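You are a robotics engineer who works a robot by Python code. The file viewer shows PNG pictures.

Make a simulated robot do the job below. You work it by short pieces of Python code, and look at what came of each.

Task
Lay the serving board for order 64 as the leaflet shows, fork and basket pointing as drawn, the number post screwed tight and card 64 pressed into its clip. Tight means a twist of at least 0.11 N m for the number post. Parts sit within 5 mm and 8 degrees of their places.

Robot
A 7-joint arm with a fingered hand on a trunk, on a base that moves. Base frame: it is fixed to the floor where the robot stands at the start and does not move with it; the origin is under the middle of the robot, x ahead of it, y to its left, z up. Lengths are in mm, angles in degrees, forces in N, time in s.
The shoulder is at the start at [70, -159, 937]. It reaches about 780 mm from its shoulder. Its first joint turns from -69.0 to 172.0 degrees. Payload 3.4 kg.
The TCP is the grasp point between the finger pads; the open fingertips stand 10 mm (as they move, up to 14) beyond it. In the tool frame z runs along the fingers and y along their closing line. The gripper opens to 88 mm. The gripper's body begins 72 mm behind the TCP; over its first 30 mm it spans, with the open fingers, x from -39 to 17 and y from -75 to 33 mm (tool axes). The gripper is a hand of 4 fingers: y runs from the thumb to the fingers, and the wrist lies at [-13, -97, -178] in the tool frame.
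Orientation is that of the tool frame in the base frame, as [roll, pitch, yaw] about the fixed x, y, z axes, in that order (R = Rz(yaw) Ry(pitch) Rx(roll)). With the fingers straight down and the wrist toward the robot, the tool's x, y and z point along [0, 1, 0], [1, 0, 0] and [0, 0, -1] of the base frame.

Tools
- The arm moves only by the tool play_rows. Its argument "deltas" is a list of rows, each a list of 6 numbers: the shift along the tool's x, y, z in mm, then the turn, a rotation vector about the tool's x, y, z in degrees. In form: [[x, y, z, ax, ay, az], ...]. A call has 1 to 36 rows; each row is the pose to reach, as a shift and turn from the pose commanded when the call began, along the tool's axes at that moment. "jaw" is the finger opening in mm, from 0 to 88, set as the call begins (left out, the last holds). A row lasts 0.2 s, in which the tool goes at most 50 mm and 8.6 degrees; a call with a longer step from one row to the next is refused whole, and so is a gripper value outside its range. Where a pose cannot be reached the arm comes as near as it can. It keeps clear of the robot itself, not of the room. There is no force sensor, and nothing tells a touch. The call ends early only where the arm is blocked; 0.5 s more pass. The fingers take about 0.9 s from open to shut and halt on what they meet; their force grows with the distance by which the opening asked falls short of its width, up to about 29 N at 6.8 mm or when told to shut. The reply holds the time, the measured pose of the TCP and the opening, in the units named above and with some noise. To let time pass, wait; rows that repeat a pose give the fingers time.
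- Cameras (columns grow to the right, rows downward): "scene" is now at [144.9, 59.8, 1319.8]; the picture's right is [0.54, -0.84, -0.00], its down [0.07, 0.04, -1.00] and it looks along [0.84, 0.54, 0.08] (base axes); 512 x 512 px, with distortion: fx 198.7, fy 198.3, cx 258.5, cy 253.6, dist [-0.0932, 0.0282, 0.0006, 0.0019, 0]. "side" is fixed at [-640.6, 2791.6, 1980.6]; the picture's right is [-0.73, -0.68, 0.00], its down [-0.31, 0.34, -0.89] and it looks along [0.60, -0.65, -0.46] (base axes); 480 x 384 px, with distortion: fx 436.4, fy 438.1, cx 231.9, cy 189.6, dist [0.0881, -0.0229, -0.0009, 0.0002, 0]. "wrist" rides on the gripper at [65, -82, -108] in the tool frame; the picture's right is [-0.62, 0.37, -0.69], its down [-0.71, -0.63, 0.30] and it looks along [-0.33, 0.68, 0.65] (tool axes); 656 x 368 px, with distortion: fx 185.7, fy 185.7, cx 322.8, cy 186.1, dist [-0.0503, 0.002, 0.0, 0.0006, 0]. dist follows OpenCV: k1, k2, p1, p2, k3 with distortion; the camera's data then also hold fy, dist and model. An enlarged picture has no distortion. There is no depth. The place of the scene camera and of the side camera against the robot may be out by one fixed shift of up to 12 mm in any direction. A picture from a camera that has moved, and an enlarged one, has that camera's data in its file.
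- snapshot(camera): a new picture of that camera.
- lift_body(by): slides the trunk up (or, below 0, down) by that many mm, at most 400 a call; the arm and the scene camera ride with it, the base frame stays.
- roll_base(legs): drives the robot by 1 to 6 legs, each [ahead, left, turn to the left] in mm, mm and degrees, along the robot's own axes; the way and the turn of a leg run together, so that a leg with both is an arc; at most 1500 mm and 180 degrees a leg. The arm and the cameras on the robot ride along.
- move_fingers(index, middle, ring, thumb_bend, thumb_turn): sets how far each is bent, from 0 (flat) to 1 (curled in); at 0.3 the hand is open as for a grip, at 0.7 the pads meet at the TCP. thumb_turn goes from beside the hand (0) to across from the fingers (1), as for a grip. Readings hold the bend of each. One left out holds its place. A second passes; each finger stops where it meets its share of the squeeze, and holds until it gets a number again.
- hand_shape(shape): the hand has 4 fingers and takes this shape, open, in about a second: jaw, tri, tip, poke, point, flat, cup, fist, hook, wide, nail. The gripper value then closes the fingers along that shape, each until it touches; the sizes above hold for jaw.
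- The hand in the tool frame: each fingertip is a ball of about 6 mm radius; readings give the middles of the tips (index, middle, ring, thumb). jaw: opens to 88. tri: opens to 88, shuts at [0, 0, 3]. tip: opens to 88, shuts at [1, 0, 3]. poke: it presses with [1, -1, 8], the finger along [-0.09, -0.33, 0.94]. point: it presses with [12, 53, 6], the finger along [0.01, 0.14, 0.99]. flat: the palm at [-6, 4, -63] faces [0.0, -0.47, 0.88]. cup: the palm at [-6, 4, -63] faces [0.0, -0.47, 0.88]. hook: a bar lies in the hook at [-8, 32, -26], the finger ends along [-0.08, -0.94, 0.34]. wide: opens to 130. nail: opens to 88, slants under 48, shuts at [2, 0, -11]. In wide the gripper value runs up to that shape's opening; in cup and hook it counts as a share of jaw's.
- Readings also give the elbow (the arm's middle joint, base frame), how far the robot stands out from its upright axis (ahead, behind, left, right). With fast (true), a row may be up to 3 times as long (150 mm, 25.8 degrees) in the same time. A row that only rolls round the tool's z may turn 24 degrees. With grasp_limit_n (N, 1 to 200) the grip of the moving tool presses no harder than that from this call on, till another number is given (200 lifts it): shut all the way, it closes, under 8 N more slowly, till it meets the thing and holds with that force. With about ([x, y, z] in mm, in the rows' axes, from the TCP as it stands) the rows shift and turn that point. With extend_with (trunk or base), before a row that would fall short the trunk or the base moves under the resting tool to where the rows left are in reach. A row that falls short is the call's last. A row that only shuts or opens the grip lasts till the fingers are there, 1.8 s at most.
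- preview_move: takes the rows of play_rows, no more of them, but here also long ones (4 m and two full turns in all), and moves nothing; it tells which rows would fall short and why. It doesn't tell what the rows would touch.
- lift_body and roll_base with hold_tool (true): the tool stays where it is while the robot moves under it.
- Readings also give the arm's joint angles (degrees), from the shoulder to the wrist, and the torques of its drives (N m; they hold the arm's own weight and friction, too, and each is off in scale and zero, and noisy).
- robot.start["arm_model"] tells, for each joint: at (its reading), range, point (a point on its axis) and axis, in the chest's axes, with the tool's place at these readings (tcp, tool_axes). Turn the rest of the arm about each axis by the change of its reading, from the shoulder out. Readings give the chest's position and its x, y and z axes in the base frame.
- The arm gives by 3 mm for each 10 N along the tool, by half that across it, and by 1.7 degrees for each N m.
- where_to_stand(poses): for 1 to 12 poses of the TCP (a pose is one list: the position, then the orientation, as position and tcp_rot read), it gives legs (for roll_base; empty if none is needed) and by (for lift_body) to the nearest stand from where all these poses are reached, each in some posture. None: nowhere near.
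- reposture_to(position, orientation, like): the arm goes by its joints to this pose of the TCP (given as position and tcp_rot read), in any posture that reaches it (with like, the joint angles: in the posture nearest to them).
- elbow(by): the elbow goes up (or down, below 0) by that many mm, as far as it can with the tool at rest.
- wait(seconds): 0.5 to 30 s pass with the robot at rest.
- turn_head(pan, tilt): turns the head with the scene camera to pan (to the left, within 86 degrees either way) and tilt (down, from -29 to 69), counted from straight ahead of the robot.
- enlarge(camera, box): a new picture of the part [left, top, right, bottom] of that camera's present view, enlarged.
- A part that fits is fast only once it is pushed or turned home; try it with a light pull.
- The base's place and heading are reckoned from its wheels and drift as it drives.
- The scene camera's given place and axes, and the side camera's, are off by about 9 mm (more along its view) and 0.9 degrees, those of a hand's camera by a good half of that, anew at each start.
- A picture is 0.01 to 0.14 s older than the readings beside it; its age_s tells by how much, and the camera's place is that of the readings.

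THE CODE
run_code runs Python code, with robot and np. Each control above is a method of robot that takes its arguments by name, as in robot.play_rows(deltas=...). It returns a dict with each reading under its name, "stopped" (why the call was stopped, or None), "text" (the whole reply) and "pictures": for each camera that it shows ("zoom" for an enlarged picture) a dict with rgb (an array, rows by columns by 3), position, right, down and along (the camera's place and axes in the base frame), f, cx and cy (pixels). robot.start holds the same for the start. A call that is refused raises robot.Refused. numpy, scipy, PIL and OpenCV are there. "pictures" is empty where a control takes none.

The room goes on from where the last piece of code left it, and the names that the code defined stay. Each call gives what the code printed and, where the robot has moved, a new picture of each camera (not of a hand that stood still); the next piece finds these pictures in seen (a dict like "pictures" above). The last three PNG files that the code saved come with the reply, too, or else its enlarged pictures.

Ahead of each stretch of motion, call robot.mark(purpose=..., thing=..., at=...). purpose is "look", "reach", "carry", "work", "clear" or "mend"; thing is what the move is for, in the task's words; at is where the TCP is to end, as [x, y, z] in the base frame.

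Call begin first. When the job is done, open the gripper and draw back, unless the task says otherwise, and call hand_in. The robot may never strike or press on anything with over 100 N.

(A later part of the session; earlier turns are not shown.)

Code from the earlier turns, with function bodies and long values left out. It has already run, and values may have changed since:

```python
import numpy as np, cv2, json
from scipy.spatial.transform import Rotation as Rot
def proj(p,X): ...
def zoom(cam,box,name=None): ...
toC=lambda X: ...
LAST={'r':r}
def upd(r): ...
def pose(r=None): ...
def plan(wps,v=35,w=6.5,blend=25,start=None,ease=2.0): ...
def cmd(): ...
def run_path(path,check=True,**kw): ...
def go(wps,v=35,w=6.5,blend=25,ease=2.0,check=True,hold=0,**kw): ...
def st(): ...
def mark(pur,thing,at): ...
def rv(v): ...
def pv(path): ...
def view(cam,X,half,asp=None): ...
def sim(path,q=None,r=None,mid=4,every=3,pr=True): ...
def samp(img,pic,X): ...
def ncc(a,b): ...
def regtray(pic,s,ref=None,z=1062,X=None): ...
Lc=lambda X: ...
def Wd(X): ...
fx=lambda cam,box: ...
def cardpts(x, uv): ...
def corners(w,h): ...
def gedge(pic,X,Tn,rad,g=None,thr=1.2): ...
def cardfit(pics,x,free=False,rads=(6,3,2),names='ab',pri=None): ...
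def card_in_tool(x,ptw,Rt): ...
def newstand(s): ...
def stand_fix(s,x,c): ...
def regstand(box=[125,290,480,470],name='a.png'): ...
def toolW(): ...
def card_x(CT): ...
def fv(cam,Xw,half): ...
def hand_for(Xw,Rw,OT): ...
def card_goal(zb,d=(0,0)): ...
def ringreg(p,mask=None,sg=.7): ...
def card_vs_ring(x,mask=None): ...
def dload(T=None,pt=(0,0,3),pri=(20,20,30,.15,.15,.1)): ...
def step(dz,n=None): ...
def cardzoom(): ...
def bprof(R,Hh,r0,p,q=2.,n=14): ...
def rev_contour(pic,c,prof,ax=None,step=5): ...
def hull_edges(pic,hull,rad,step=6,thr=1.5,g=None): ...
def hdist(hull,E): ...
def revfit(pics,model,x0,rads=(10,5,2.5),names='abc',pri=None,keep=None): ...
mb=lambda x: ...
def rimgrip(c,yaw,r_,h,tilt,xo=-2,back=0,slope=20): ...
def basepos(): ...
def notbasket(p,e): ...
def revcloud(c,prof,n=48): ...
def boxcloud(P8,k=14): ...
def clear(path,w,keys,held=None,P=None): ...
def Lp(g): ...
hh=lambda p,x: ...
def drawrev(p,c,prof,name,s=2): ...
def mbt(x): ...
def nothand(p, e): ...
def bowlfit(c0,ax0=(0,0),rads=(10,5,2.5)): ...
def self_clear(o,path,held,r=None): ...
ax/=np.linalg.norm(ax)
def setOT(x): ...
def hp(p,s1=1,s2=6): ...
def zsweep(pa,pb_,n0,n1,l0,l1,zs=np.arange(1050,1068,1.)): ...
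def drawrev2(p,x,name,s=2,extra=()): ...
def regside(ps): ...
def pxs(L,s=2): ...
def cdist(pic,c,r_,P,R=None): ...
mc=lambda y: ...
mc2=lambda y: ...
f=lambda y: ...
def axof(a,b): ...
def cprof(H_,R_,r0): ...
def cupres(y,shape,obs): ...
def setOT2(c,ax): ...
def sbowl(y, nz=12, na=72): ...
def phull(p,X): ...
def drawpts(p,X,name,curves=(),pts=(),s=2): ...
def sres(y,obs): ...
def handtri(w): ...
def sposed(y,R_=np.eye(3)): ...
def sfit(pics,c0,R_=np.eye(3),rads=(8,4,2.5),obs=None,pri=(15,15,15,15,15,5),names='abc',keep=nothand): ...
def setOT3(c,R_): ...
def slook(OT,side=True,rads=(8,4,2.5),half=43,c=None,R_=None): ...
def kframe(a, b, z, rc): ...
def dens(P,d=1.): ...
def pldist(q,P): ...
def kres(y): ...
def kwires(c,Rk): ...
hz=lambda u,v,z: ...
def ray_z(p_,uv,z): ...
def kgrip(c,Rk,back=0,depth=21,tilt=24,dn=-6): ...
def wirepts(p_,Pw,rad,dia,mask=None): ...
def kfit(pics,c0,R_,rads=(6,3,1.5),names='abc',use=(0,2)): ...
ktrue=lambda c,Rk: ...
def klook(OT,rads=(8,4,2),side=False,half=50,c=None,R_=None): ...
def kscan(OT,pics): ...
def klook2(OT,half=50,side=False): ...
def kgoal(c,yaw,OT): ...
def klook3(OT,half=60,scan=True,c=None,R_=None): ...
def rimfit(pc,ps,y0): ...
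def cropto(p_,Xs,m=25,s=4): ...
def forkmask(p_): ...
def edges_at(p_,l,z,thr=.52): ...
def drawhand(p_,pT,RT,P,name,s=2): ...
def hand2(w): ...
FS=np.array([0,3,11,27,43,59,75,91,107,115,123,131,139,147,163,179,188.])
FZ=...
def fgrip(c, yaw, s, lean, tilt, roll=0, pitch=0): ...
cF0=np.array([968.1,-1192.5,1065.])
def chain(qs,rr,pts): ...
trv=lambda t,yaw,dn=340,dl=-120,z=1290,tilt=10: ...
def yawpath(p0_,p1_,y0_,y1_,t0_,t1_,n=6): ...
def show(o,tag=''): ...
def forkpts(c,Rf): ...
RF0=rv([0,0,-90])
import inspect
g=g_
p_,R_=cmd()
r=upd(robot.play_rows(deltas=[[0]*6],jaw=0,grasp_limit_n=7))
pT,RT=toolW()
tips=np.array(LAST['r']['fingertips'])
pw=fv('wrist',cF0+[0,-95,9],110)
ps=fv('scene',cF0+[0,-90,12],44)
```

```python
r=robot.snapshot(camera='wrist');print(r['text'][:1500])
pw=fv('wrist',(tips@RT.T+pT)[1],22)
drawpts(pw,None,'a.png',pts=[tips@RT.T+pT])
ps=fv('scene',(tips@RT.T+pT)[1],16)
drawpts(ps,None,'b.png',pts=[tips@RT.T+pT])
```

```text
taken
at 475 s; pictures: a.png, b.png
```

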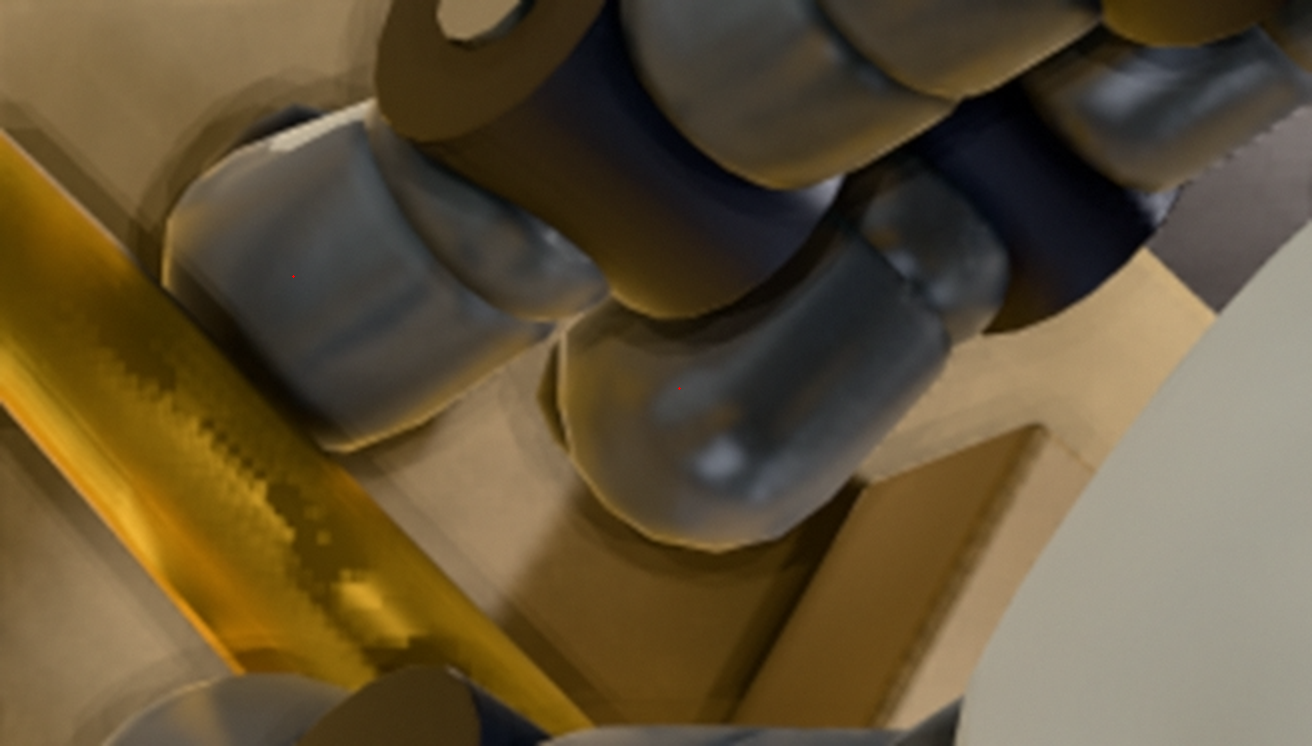

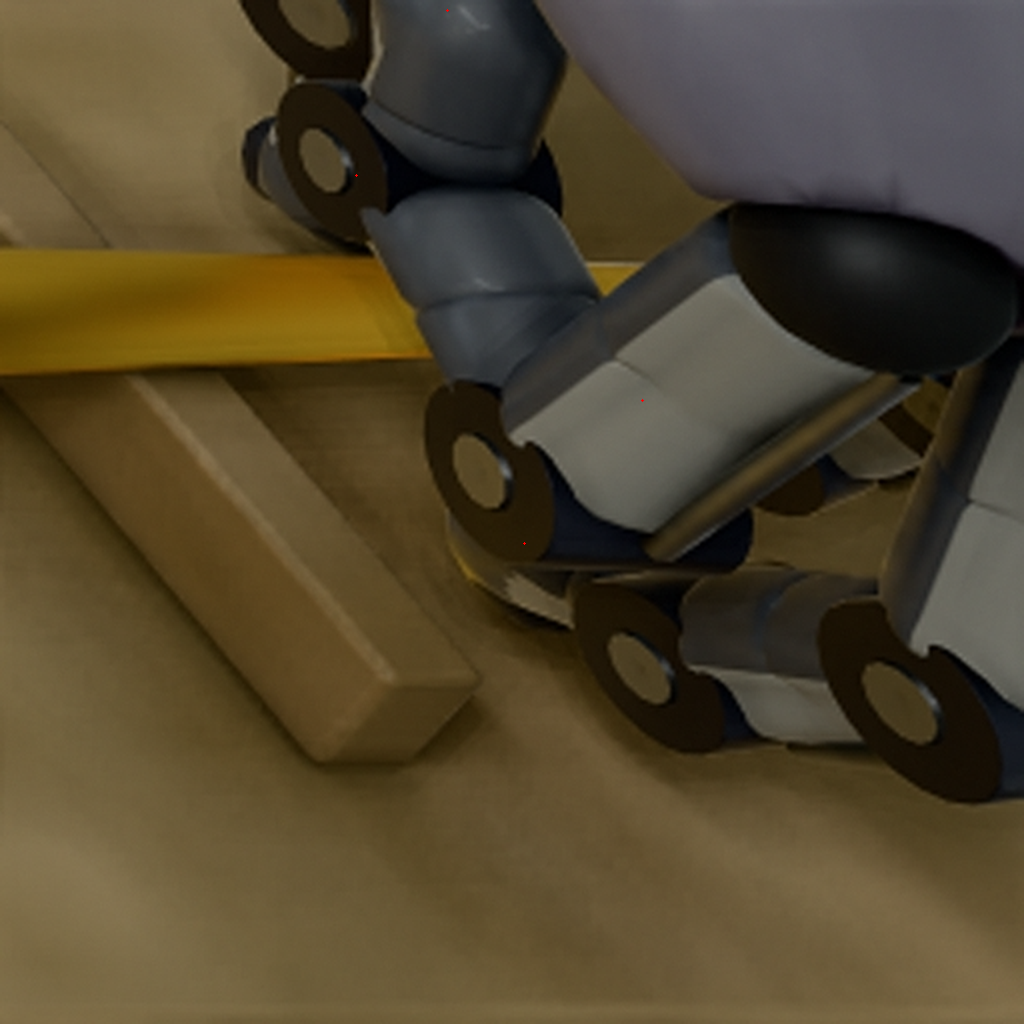

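```python
r=upd(robot.play_rows(deltas=[[0]*6],jaw=0,grasp_limit_n=12));st()
print(r['width'],r['bend'])
pT,RT=toolW();tips=np.array(LAST['r']['fingertips']);print(tips,(tips@RT.T+pT))
pw=fv('wrist',cF0+[0,-95,9],110)
drawpts(pw,None,'a.png',curves=[forkpts(cF0,RF0)],pts=[tips@RT.T+pT])
ps=fv('scene',cF0+[0,-90,12],44)
drawpts(ps,None,'b.png',curves=[forkpts(cF0,RF0)],pts=[tips@RT.T+pT])
```

```text
t 475.4 TCP [  952.2 -1230.8  1080.4] ypr [-178.7    7.     9.1] w 4.6 q [138.1, 30.0, -12.3, 68.6, -33.1, -88.7, 163.8] elbow [  773.6 -1077.9  1371.3] base [ 524.  -766.3] 29.3 trunk 6.0
4.6 [0.71, 0.71, 0.99, 0.67, 1.0]
[[  6.2   2.3   3. ]
 [ -7.7   6.    1.2]
 [-21.1  -4.6 -51.8]
 [  1.7  -5.8   1.2]] [[  965.8 -1263.8  1078.1]
 [  961.9 -1249.9  1077.3]
 [  965.9 -1228.2  1128.4]
 [  973.6 -1259.   1080.2]]
at 475 s; pictures: scene, wrist, side, a.png, b.png
```

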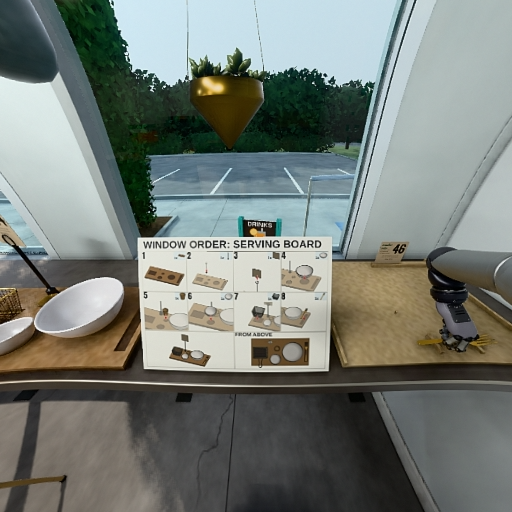

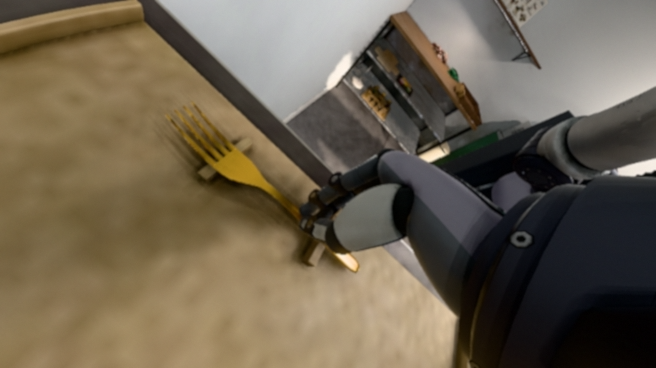

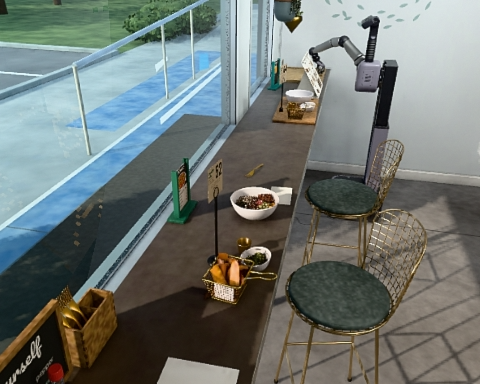

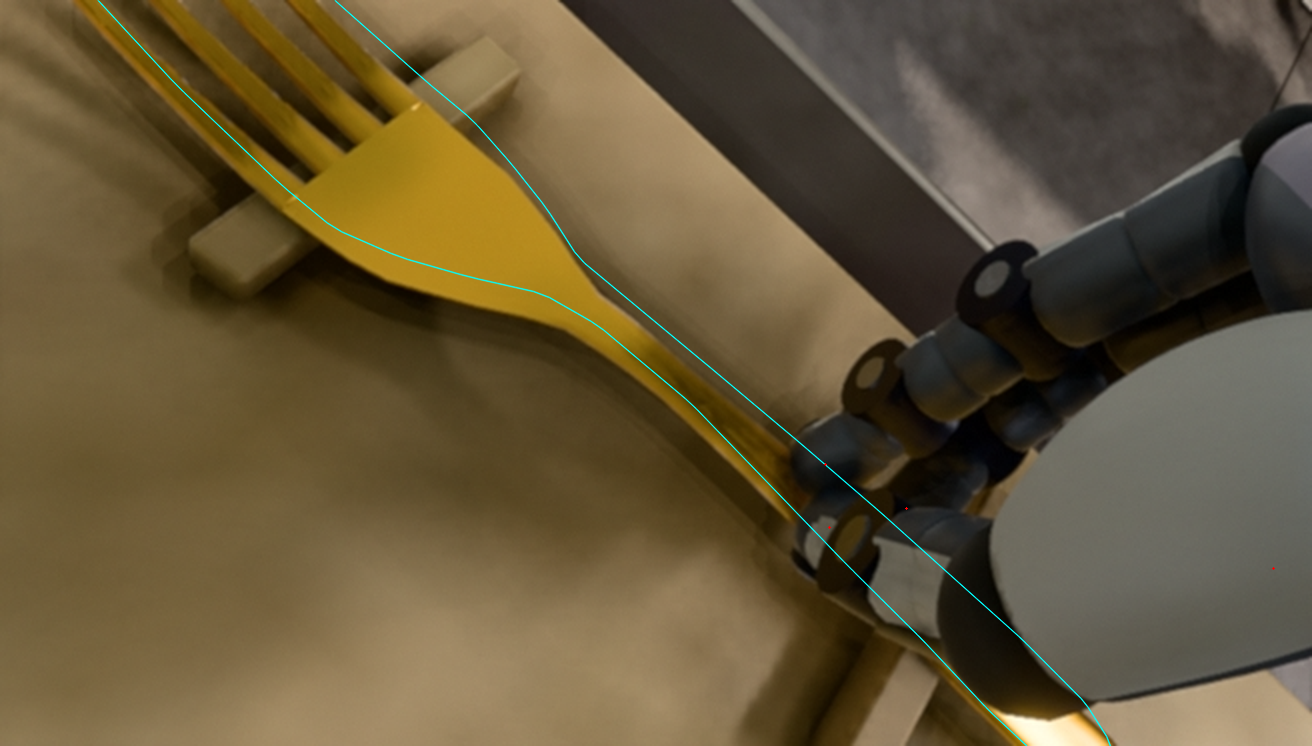

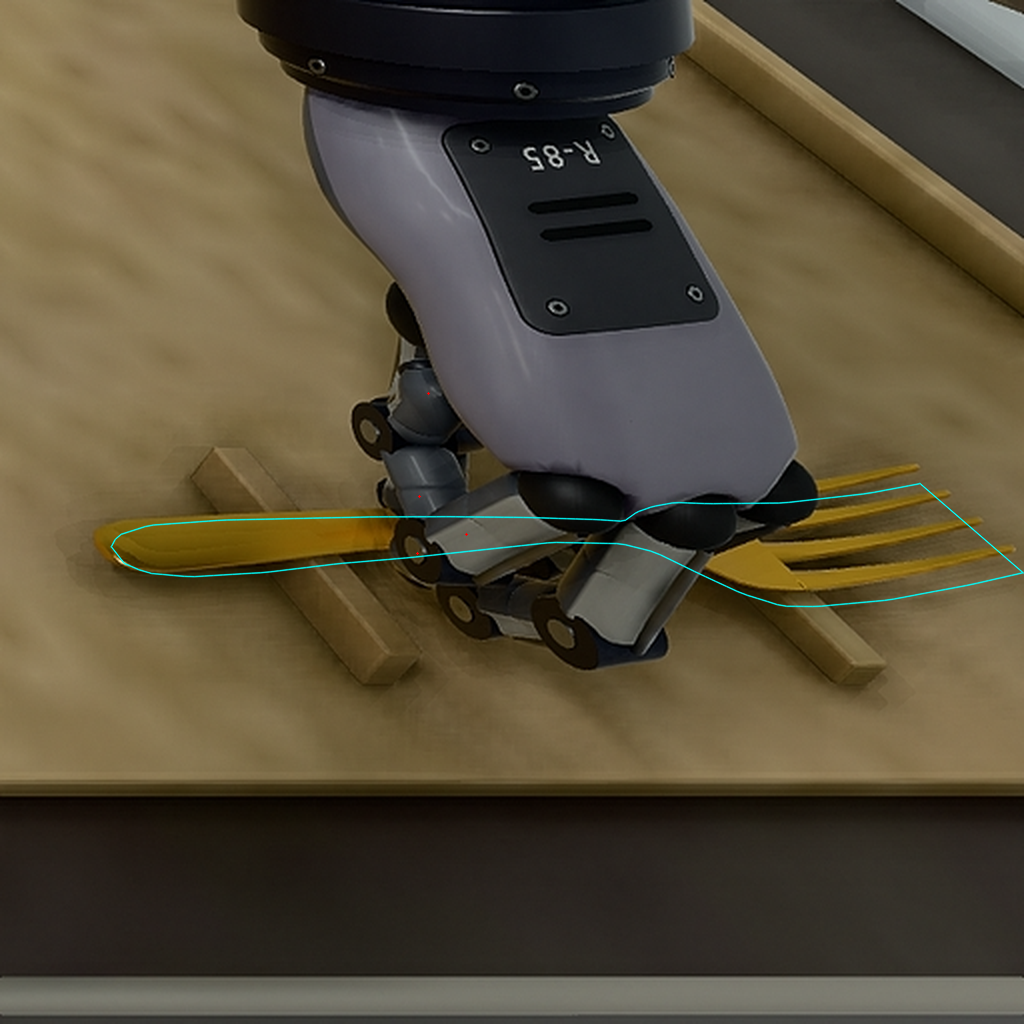

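```python
gn=Lp(fgrip(cF0+[1.5,0,0],-89,68,6,-2))
print(gn[0],cmd()[0],pose()[0])
mark('mend','fork',gn[0])
p_,R_=cmd()
pa=plan([(gn[0]+[-.8,.7,4],gn[1])],v=4,w=4,start=(p_+[0,0,4],R_),ease=1)
print(pv([(p_+[0,0,4],R_)]+pa)[:100]);show(sim([(p_+[0,0,4],R_)]+pa,pr=False))
run_path([(p_+[0,0,4],R_)],grasp_limit_n=3)
run_path(pa,jaw=24);st()
pT,RT=toolW();tips=np.array(LAST['r']['fingertips']);print(tips,(tips@RT.T+pT))
pw=fv('wrist',cF0+[0,-95,9],130)
drawpts(pw,None,'a.png',curves=[forkpts(cF0,RF0)],pts=[tips@RT.T+pT])
ps=fv('scene',cF0+[0,-95,12],46)
drawpts(ps,None,'b.png',curves=[forkpts(cF0,RF0)],pts=[tips@RT.T+pT])
```

```text
[  955.3 -1233.8  1077.1] [  950.8 -1230.2  1078. ] [  952.2 -1230.8  1080.4]
every row is in reach
 n 5 end [ 125.   24.  -20.   53.  -21. -100.  151.] err 0 margin [ 33.  47. 127.  51. 134.  15.  10.]
t 478.2 TCP [  955.  -1234.4  1080.9] ypr [-178.7   -1.8    5.6] w 24.2 q [126.8, 29.7, -10.0, 53.0, -31.0, -101.9, 156.2] elbow [  804.8 -1072.   1332.5] base [ 524.  -766.3] 29.3 trunk 6.0
[[  7.   18.3   2.7]
 [ -7.   17.9   2.9]
 [-20.9  -5.3 -46.7]
 [  0.7 -19.3   1.9]] [[  952.3 -1268.4  1079.5]
 [  952.4 -1254.5  1077.9]
 [  976.7 -1235.3  1125.1]
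 [  989.8 -1261.3  1078.5]]
at 478 s; pictures: scene, wrist, side, a.png, b.png
```

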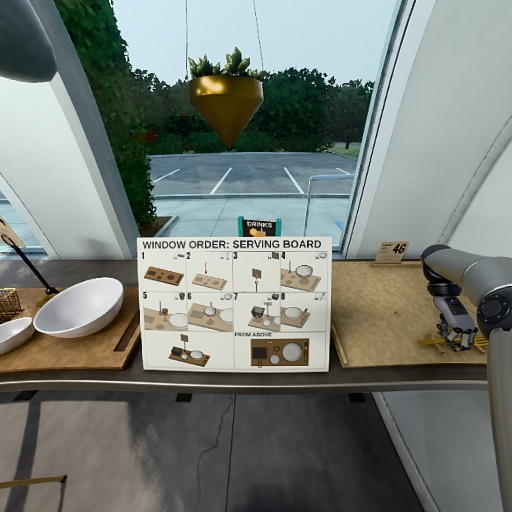

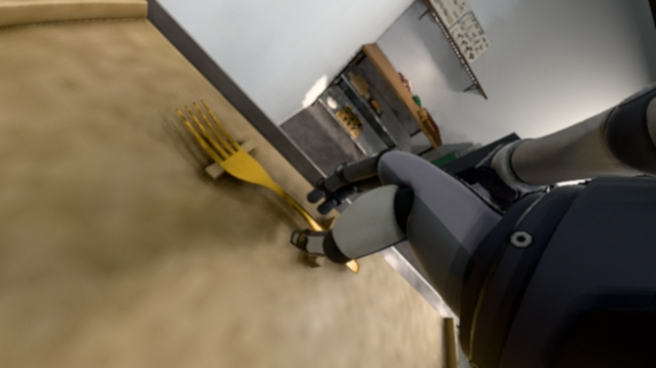

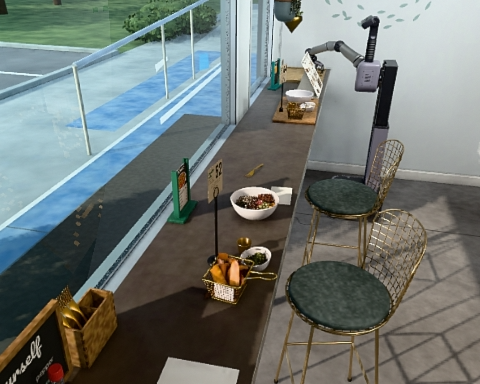

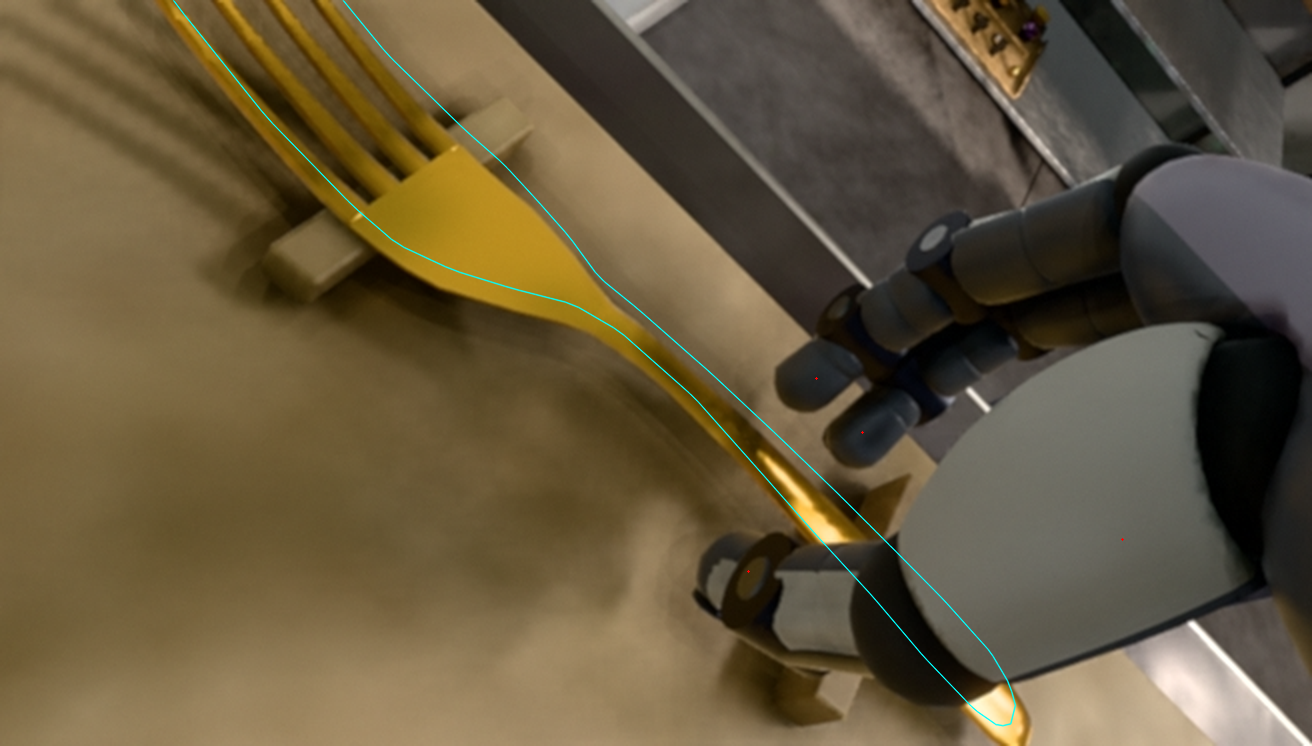

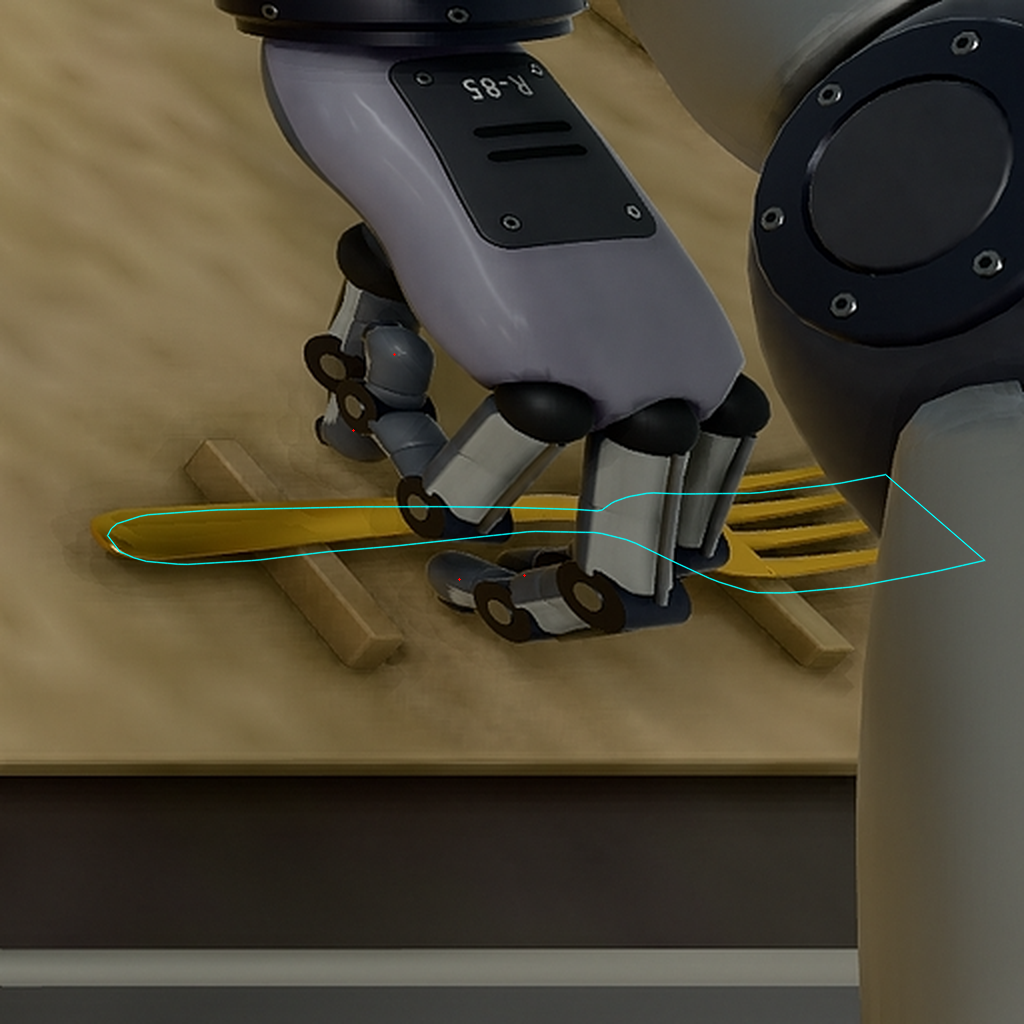

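```python
pw=fv('wrist',cF0+[2,-72,9],42);ps=fv('scene',cF0+[2,-65,9],22)
def edges(p_,X0,d,rng=14,thr=None):
    m=forkmask(p_);t=np.linspace(-rng,rng,281);X=X0+t[:,None]*np.array(d)
    v=samp(m,p_,X);return t,v
import matplotlib
matplotlib.use('Agg');import matplotlib.pyplot as plt
fig,ax=plt.subplots(2,1,figsize=(10,8))
for a,p_ in zip(ax,(pw,ps)):
    for s in (40,50,56,60,66,74,84,92):
        X0=cF0+[0,-s,np.interp(s,FS,FZ)];t,v=edges(p_,X0,[1,0,0]);a.plot(t,v,label=str(s))
    a.legend();a.grid();print(toC(p_['position'])-(cF0+[0,-65,9]))
fig.savefig('c.png')
drawpts(pw,None,'a.png',curves=[forkpts(cF0+[2,1.5,0],rv([0,0,-89]))],pts=[tips@RT.T+pT])
drawpts(ps,None,'b.png',curves=[forkpts(cF0+[2,1.5,0],rv([0,0,-89]))],pts=[tips@RT.T+pT])
```

```text
Traceback (most recent call last):
  File "code228", line 5, in <module>
    import matplotlib
ModuleNotFoundError: No module named 'matplotlib'
at 478 s; pictures: 1491_zoom.png, 1493_zoom.png
```

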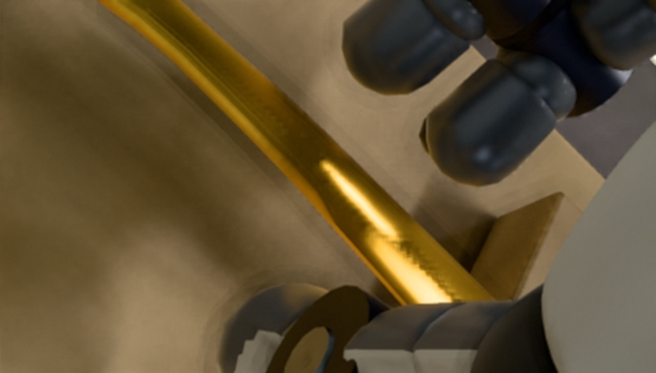

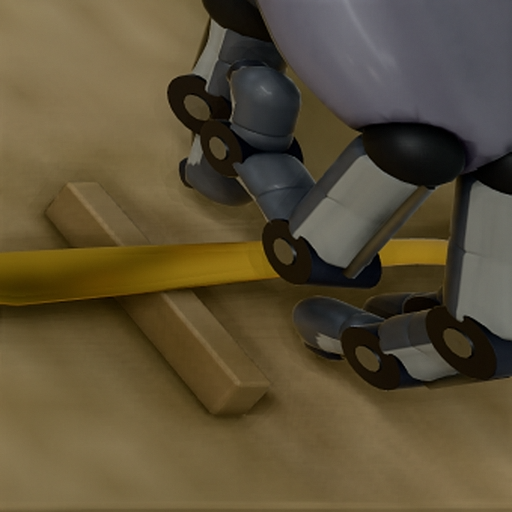

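```python
def span(p_,X0,d=(1,0,0)):
    t,v=edges(p_,X0,d);v=np.nan_to_num(v);b=(v>0.58)
    if not b.any(): return None
    i=np.where(b)[0];return round(t[i[0]],1),round(t[i[-1]],1)
for s in (40,50,54,58,62,66,74,82,86,90,94,98):
    X0=cF0+[0,-s,np.interp(s,FS,FZ)];o=[]
    for p_ in (pw,ps):
        dv=toC(p_['position'])-X0;o.append((span(p_,X0),round(dv[0]/dv[2],2)))
    txt=''
    if o[0][0] and o[1][0]:
        m0,m1=np.mean(o[0][0]),np.mean(o[1][0]);dz=(m1-m0)/(o[0][1]-o[1][1]);txt='dn %.1f z %.1f'%(m0+dz*o[0][1],X0[2]+dz)
    print(s,o,txt)
drawpts(pw,None,'a.png',curves=[forkpts(cF0+[2,1.5,0],rv([0,0,-89]))],pts=[tips@RT.T+pT])
drawpts(ps,None,'b.png',curves=[forkpts(cF0+[2,1.5,0],rv([0,0,-89]))],pts=[tips@RT.T+pT])
print(tips@RT.T+pT)
```

```text
40 [(None, np.float64(0.75)), ((np.float64(-3.7), np.float64(7.0)), np.float64(-0.62))] 
50 [((np.float64(-5.1), np.float64(-1.4)), np.float64(0.75)), ((np.float64(-3.2), np.float64(6.8)), np.float64(-0.62))] dn -0.5 z 1076.6
54 [((np.float64(-2.6), np.float64(1.5)), np.float64(0.76)), ((np.float64(-3.0), np.float64(6.8)), np.float64(-0.62))] dn 0.8 z 1075.0
58 [((np.float64(-2.6), np.float64(5.8)), np.float64(0.76)), ((np.float64(-2.7), np.float64(6.7)), np.float64(-0.62))] dn 1.8 z 1073.8
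62 [((np.float64(-2.1), np.float64(7.0)), np.float64(0.76)), ((np.float64(-2.4), np.float64(6.7)), np.float64(-0.62))] dn 2.3 z 1073.6
66 [((np.float64(-11.1), np.float64(6.4)), np.float64(0.76)), ((np.float64(0.6), np.float64(6.5)), np.float64(-0.62))] dn 0.9 z 1078.4
74 [((np.float64(-1.5), np.float64(6.0)), np.float64(0.77)), (None, np.float64(-0.63))] 
82 [((np.float64(-1.2), np.float64(5.8)), np.float64(0.77)), (None, np.float64(-0.63))] 
86 [((np.float64(-0.9), np.float64(5.8)), np.float64(0.77)), (None, np.float64(-0.63))] 
90 [((np.float64(-0.5), np.float64(5.8)), np.float64(0.77)), ((np.float64(-0.2), np.float64(0.8)), np.float64(-0.63))] dn 1.4 z 1074.3
94 [((np.float64(-0.4), np.float64(5.5)), np.float64(0.77)), ((np.float64(0.2), np.float64(4.0)), np.float64(-0.63))] dn 2.3 z 1075.5
98 [((np.float64(-0.6), np.float64(5.4)), np.float64(0.77)), ((np.float64(0.5), np.float64(5.5)), np.float64(-0.63))] dn 2.7 z 1076.1
[[  952.3 -1268.4  1079.5]
 [  952.4 -1254.5  1077.9]
 [  976.7 -1235.3  1125.1]
 [  989.8 -1261.3  1078.5]]
at 478 s; pictures: a.png, b.png
```

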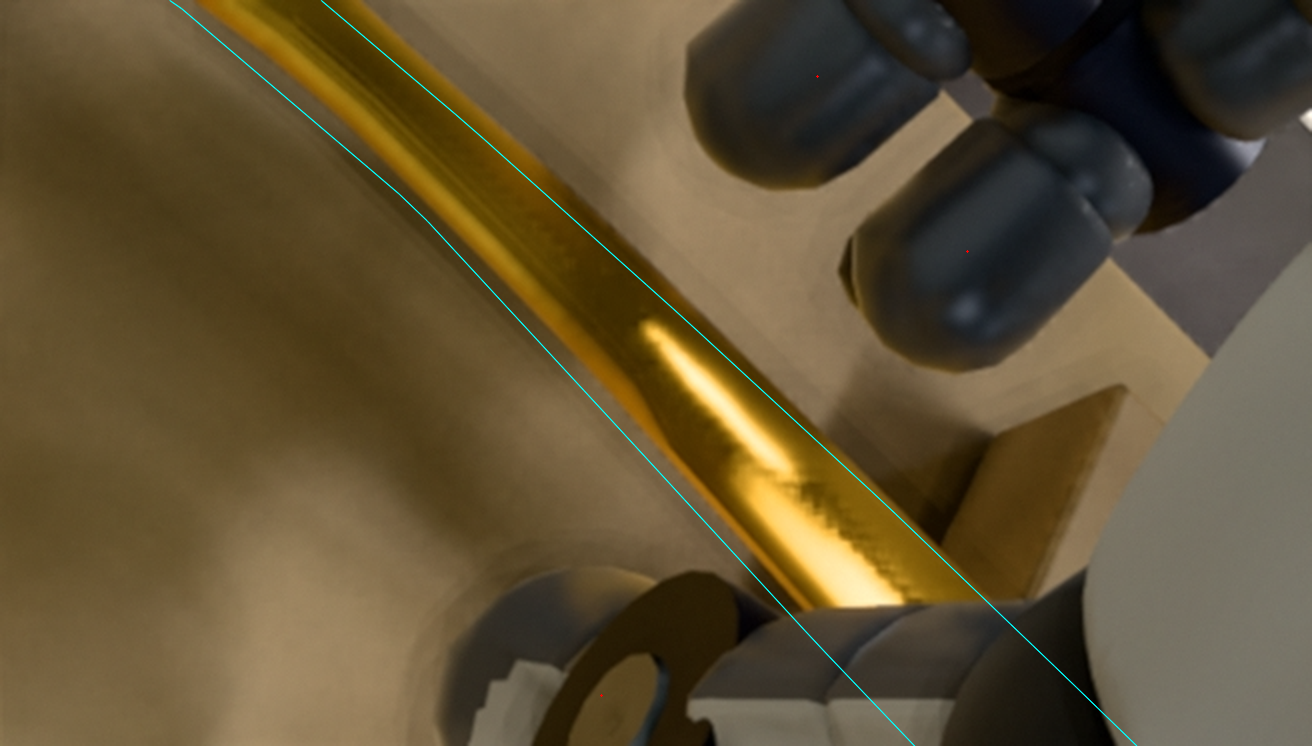

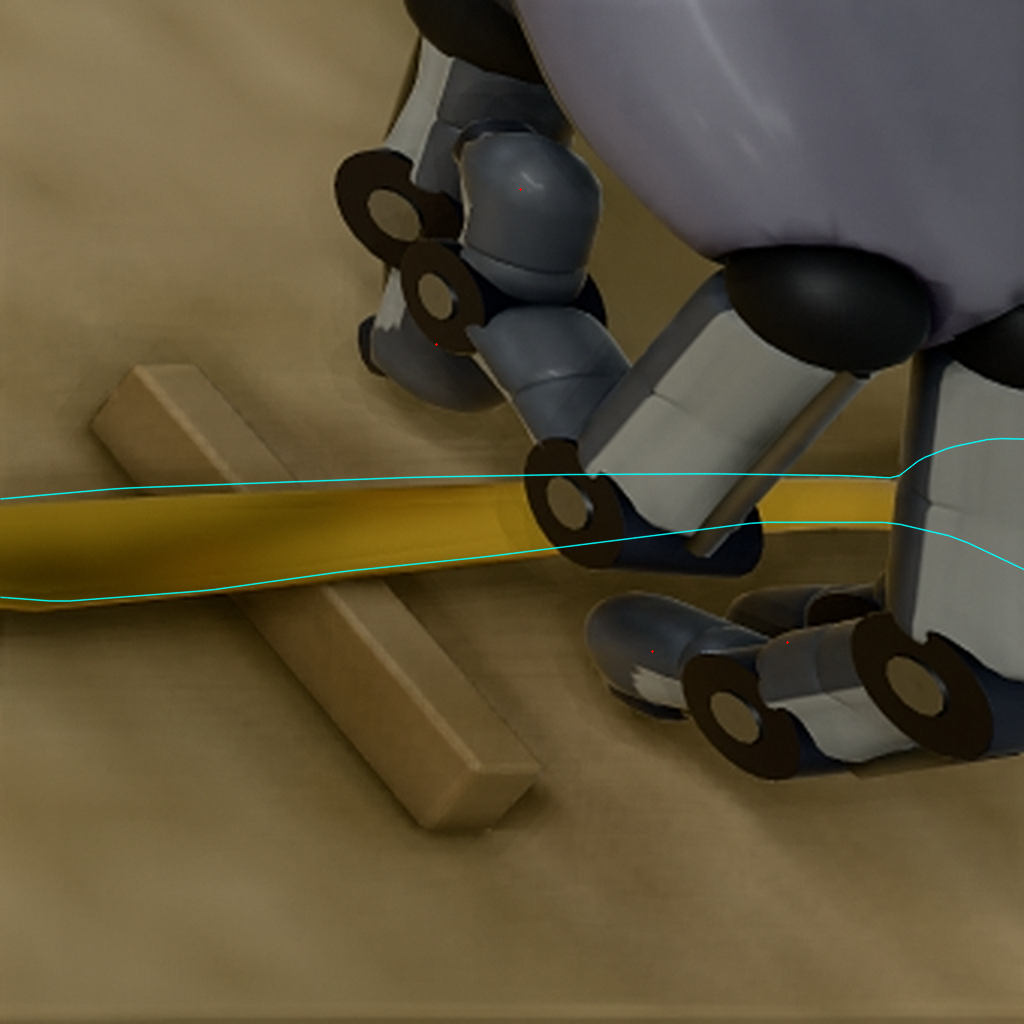

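```python
p_,R_=cmd()
go([(p_+[-.5,0,-5.4],R_)],v=4,ease=1)
pT,RT=toolW();tips=np.array(LAST['r']['fingertips']);X=tips@RT.T+pT;print(X)
print('z mean',X[[0,1,3],2].mean())
```

```text
t 479.1 TCP [  956.3 -1235.3  1076.1] ypr [-178.7   -1.8    5.6] w 24.2 q [126.2, 28.0, -13.2, 53.5, -27.8, -100.5, 155.0] elbow [  811.1 -1066.4  1334.4] base [ 524.  -766.3] 29.3 trunk 6.0
[[  953.7 -1269.3  1074.7]
 [  953.7 -1255.4  1073.1]
 [  978.1 -1236.2  1120.3]
 [  991.1 -1262.2  1073.7]]
z mean 1073.8120313325
at 479 s; pictures: scene, wrist, side
```

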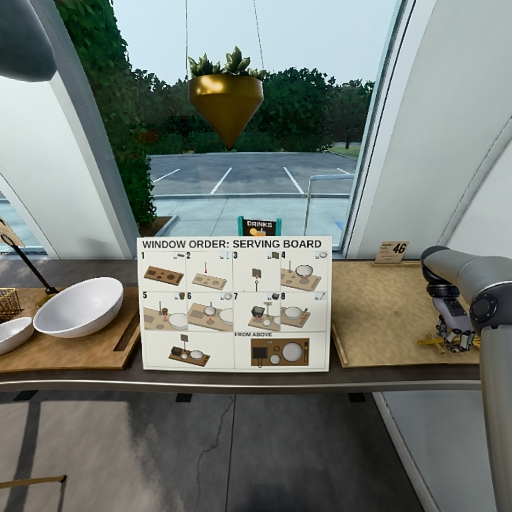

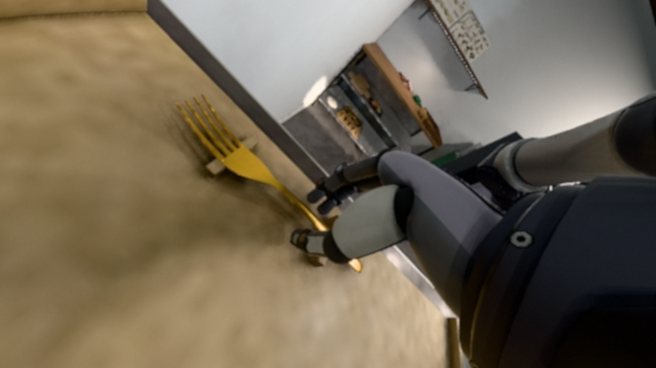

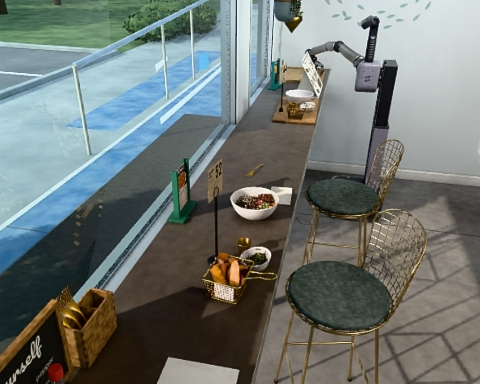

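```python
r=upd(robot.play_rows(deltas=[[0]*6],jaw=0,grasp_limit_n=9));st()
print(r['width'],r['bend'])
pT,RT=toolW();tips=np.array(LAST['r']['fingertips']);print(tips,(tips@RT.T+pT))
cFb=cF0+[1.3,1.5,0];RFb=rv([0,0,-89.2])
pw=fv('wrist',cF0+[0,-95,9],110)
drawpts(pw,None,'a.png',curves=[forkpts(cFb,RFb)],pts=[tips@RT.T+pT])
ps=fv('scene',cF0+[0,-80,12],40)
drawpts(ps,None,'b.png',curves=[forkpts(cFb,RFb)],pts=[tips@RT.T+pT])
```

```text
t 480.6 TCP [  956.  -1235.5  1076.1] ypr [-178.7   -1.8    5.6] w 4.1 q [126.3, 28.1, -13.1, 53.6, -27.9, -100.5, 155.0] elbow [  811.1 -1066.4  1334.4] base [ 524.  -766.3] 29.3 trunk 6.0
4.1 [0.72, 0.71, 0.97, 0.76, 1.0]
[[  6.1   0.5   2.4]
 [ -6.8   4.    2.4]
 [-20.7  -6.5 -47.7]
 [  0.5  -2.3  -0.2]] [[  971.1 -1268.2  1074.3]
 [  967.3 -1255.4  1073.2]
 [  979.  -1236.5  1121.3]
 [  973.9 -1262.3  1076.3]]
at 481 s; pictures: scene, wrist, side, a.png, b.png
```

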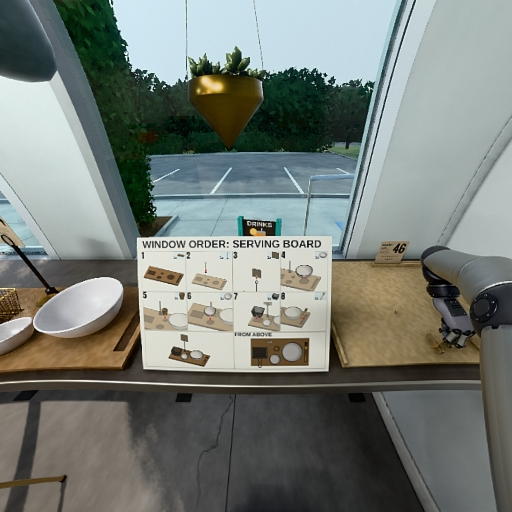

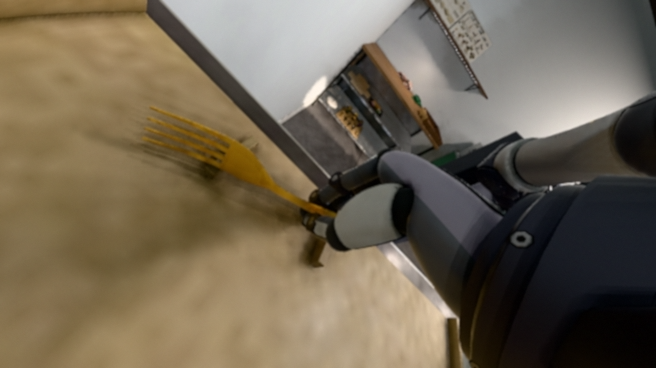

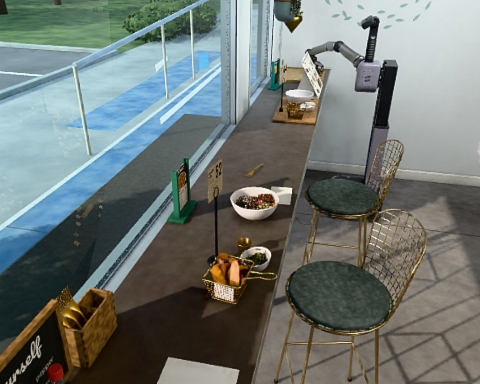

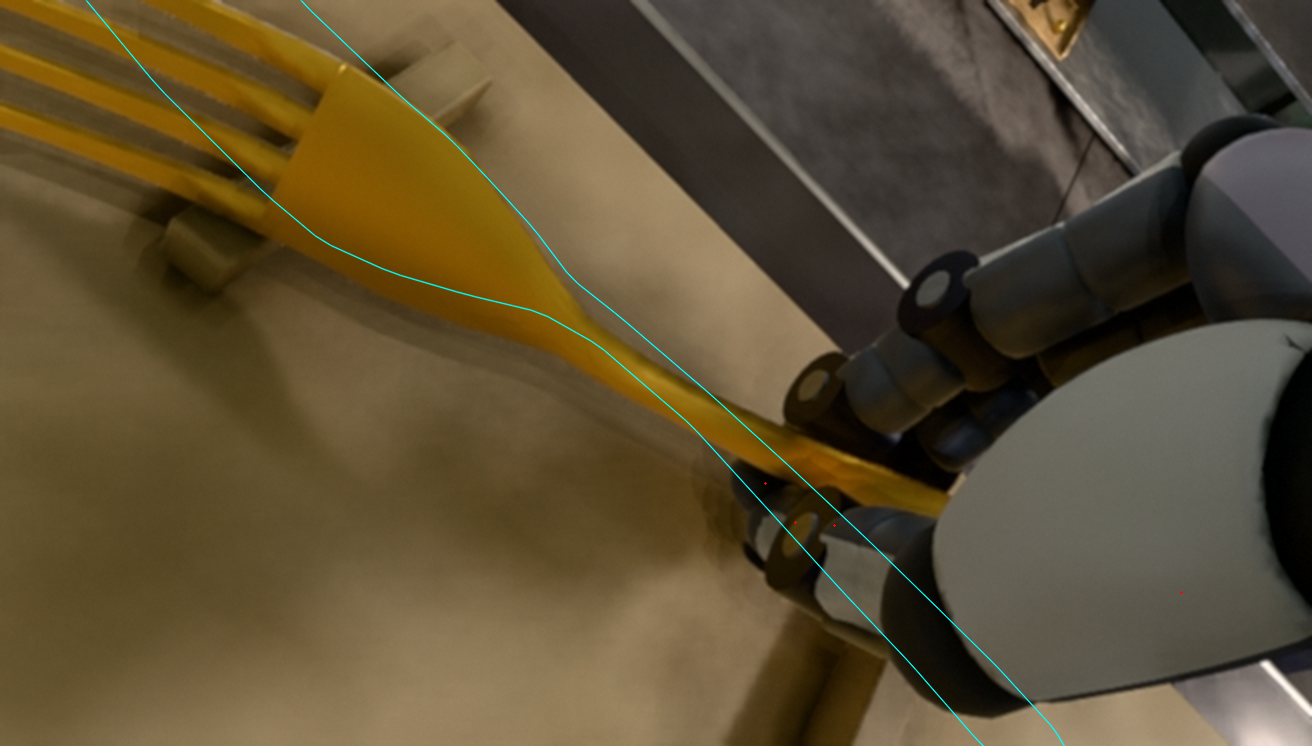

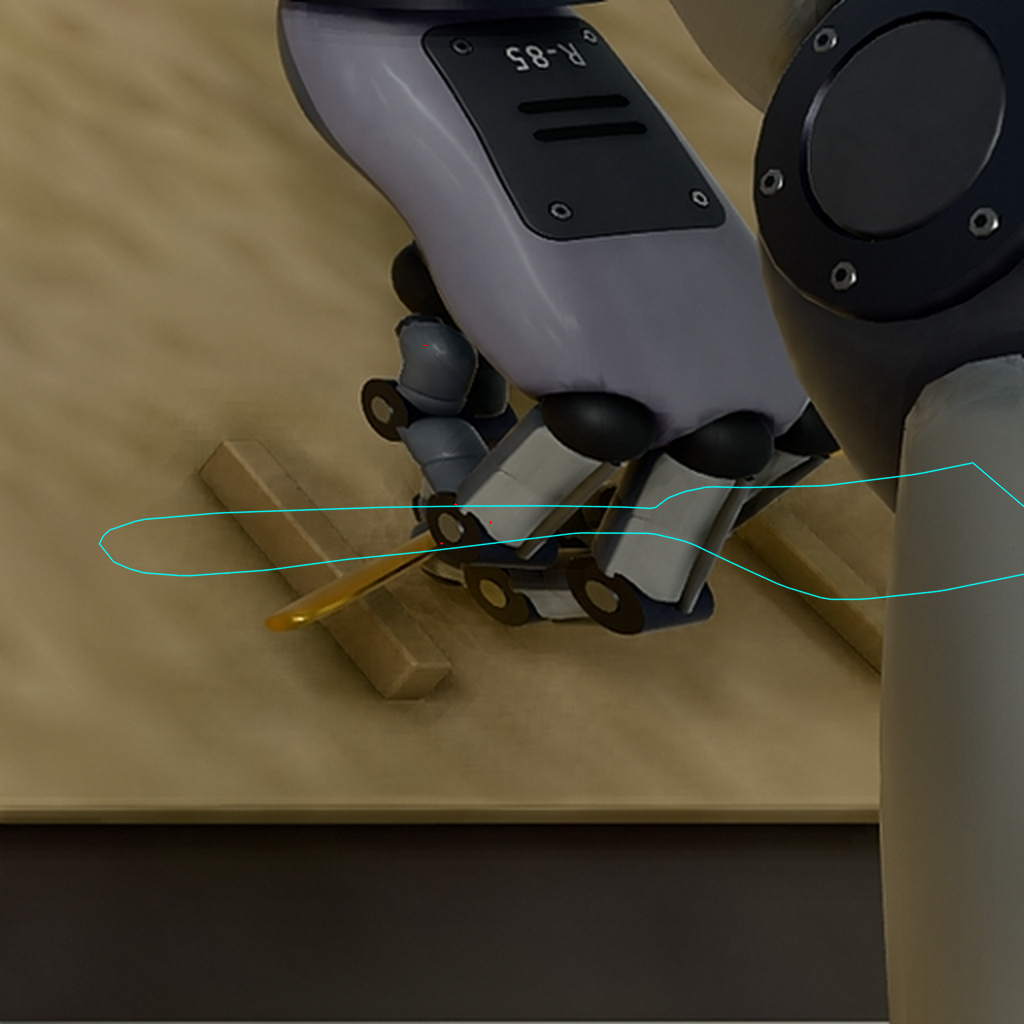

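```python
pw=fv('wrist',cF0+[10,-130,20],120);pw2=fv('wrist',cF0+[2,-78,14],36);ps=fv('scene',cF0+[-5,-45,14],22)
drawpts(pw,None,'a.png');drawpts(pw2,None,'b.png',pts=[tips@RT.T+pT]);drawpts(ps,None,'c.png',pts=[tips@RT.T+pT])
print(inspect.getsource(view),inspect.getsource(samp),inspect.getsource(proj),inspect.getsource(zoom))
```

```text
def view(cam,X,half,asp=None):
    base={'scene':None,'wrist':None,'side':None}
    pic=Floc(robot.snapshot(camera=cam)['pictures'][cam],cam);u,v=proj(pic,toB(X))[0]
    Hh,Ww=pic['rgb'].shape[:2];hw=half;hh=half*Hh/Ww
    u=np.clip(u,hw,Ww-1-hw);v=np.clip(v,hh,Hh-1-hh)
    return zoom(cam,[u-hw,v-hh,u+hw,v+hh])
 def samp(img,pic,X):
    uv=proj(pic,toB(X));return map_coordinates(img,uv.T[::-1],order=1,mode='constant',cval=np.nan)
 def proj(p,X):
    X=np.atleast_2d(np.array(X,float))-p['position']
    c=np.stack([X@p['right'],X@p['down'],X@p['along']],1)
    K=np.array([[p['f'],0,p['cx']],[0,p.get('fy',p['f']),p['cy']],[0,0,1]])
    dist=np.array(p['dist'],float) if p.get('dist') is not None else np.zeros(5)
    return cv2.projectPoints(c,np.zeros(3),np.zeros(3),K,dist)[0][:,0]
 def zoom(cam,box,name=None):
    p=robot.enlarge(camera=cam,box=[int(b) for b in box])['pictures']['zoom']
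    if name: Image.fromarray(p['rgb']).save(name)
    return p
at 481 s; pictures: a.png, b.png, c.png
```

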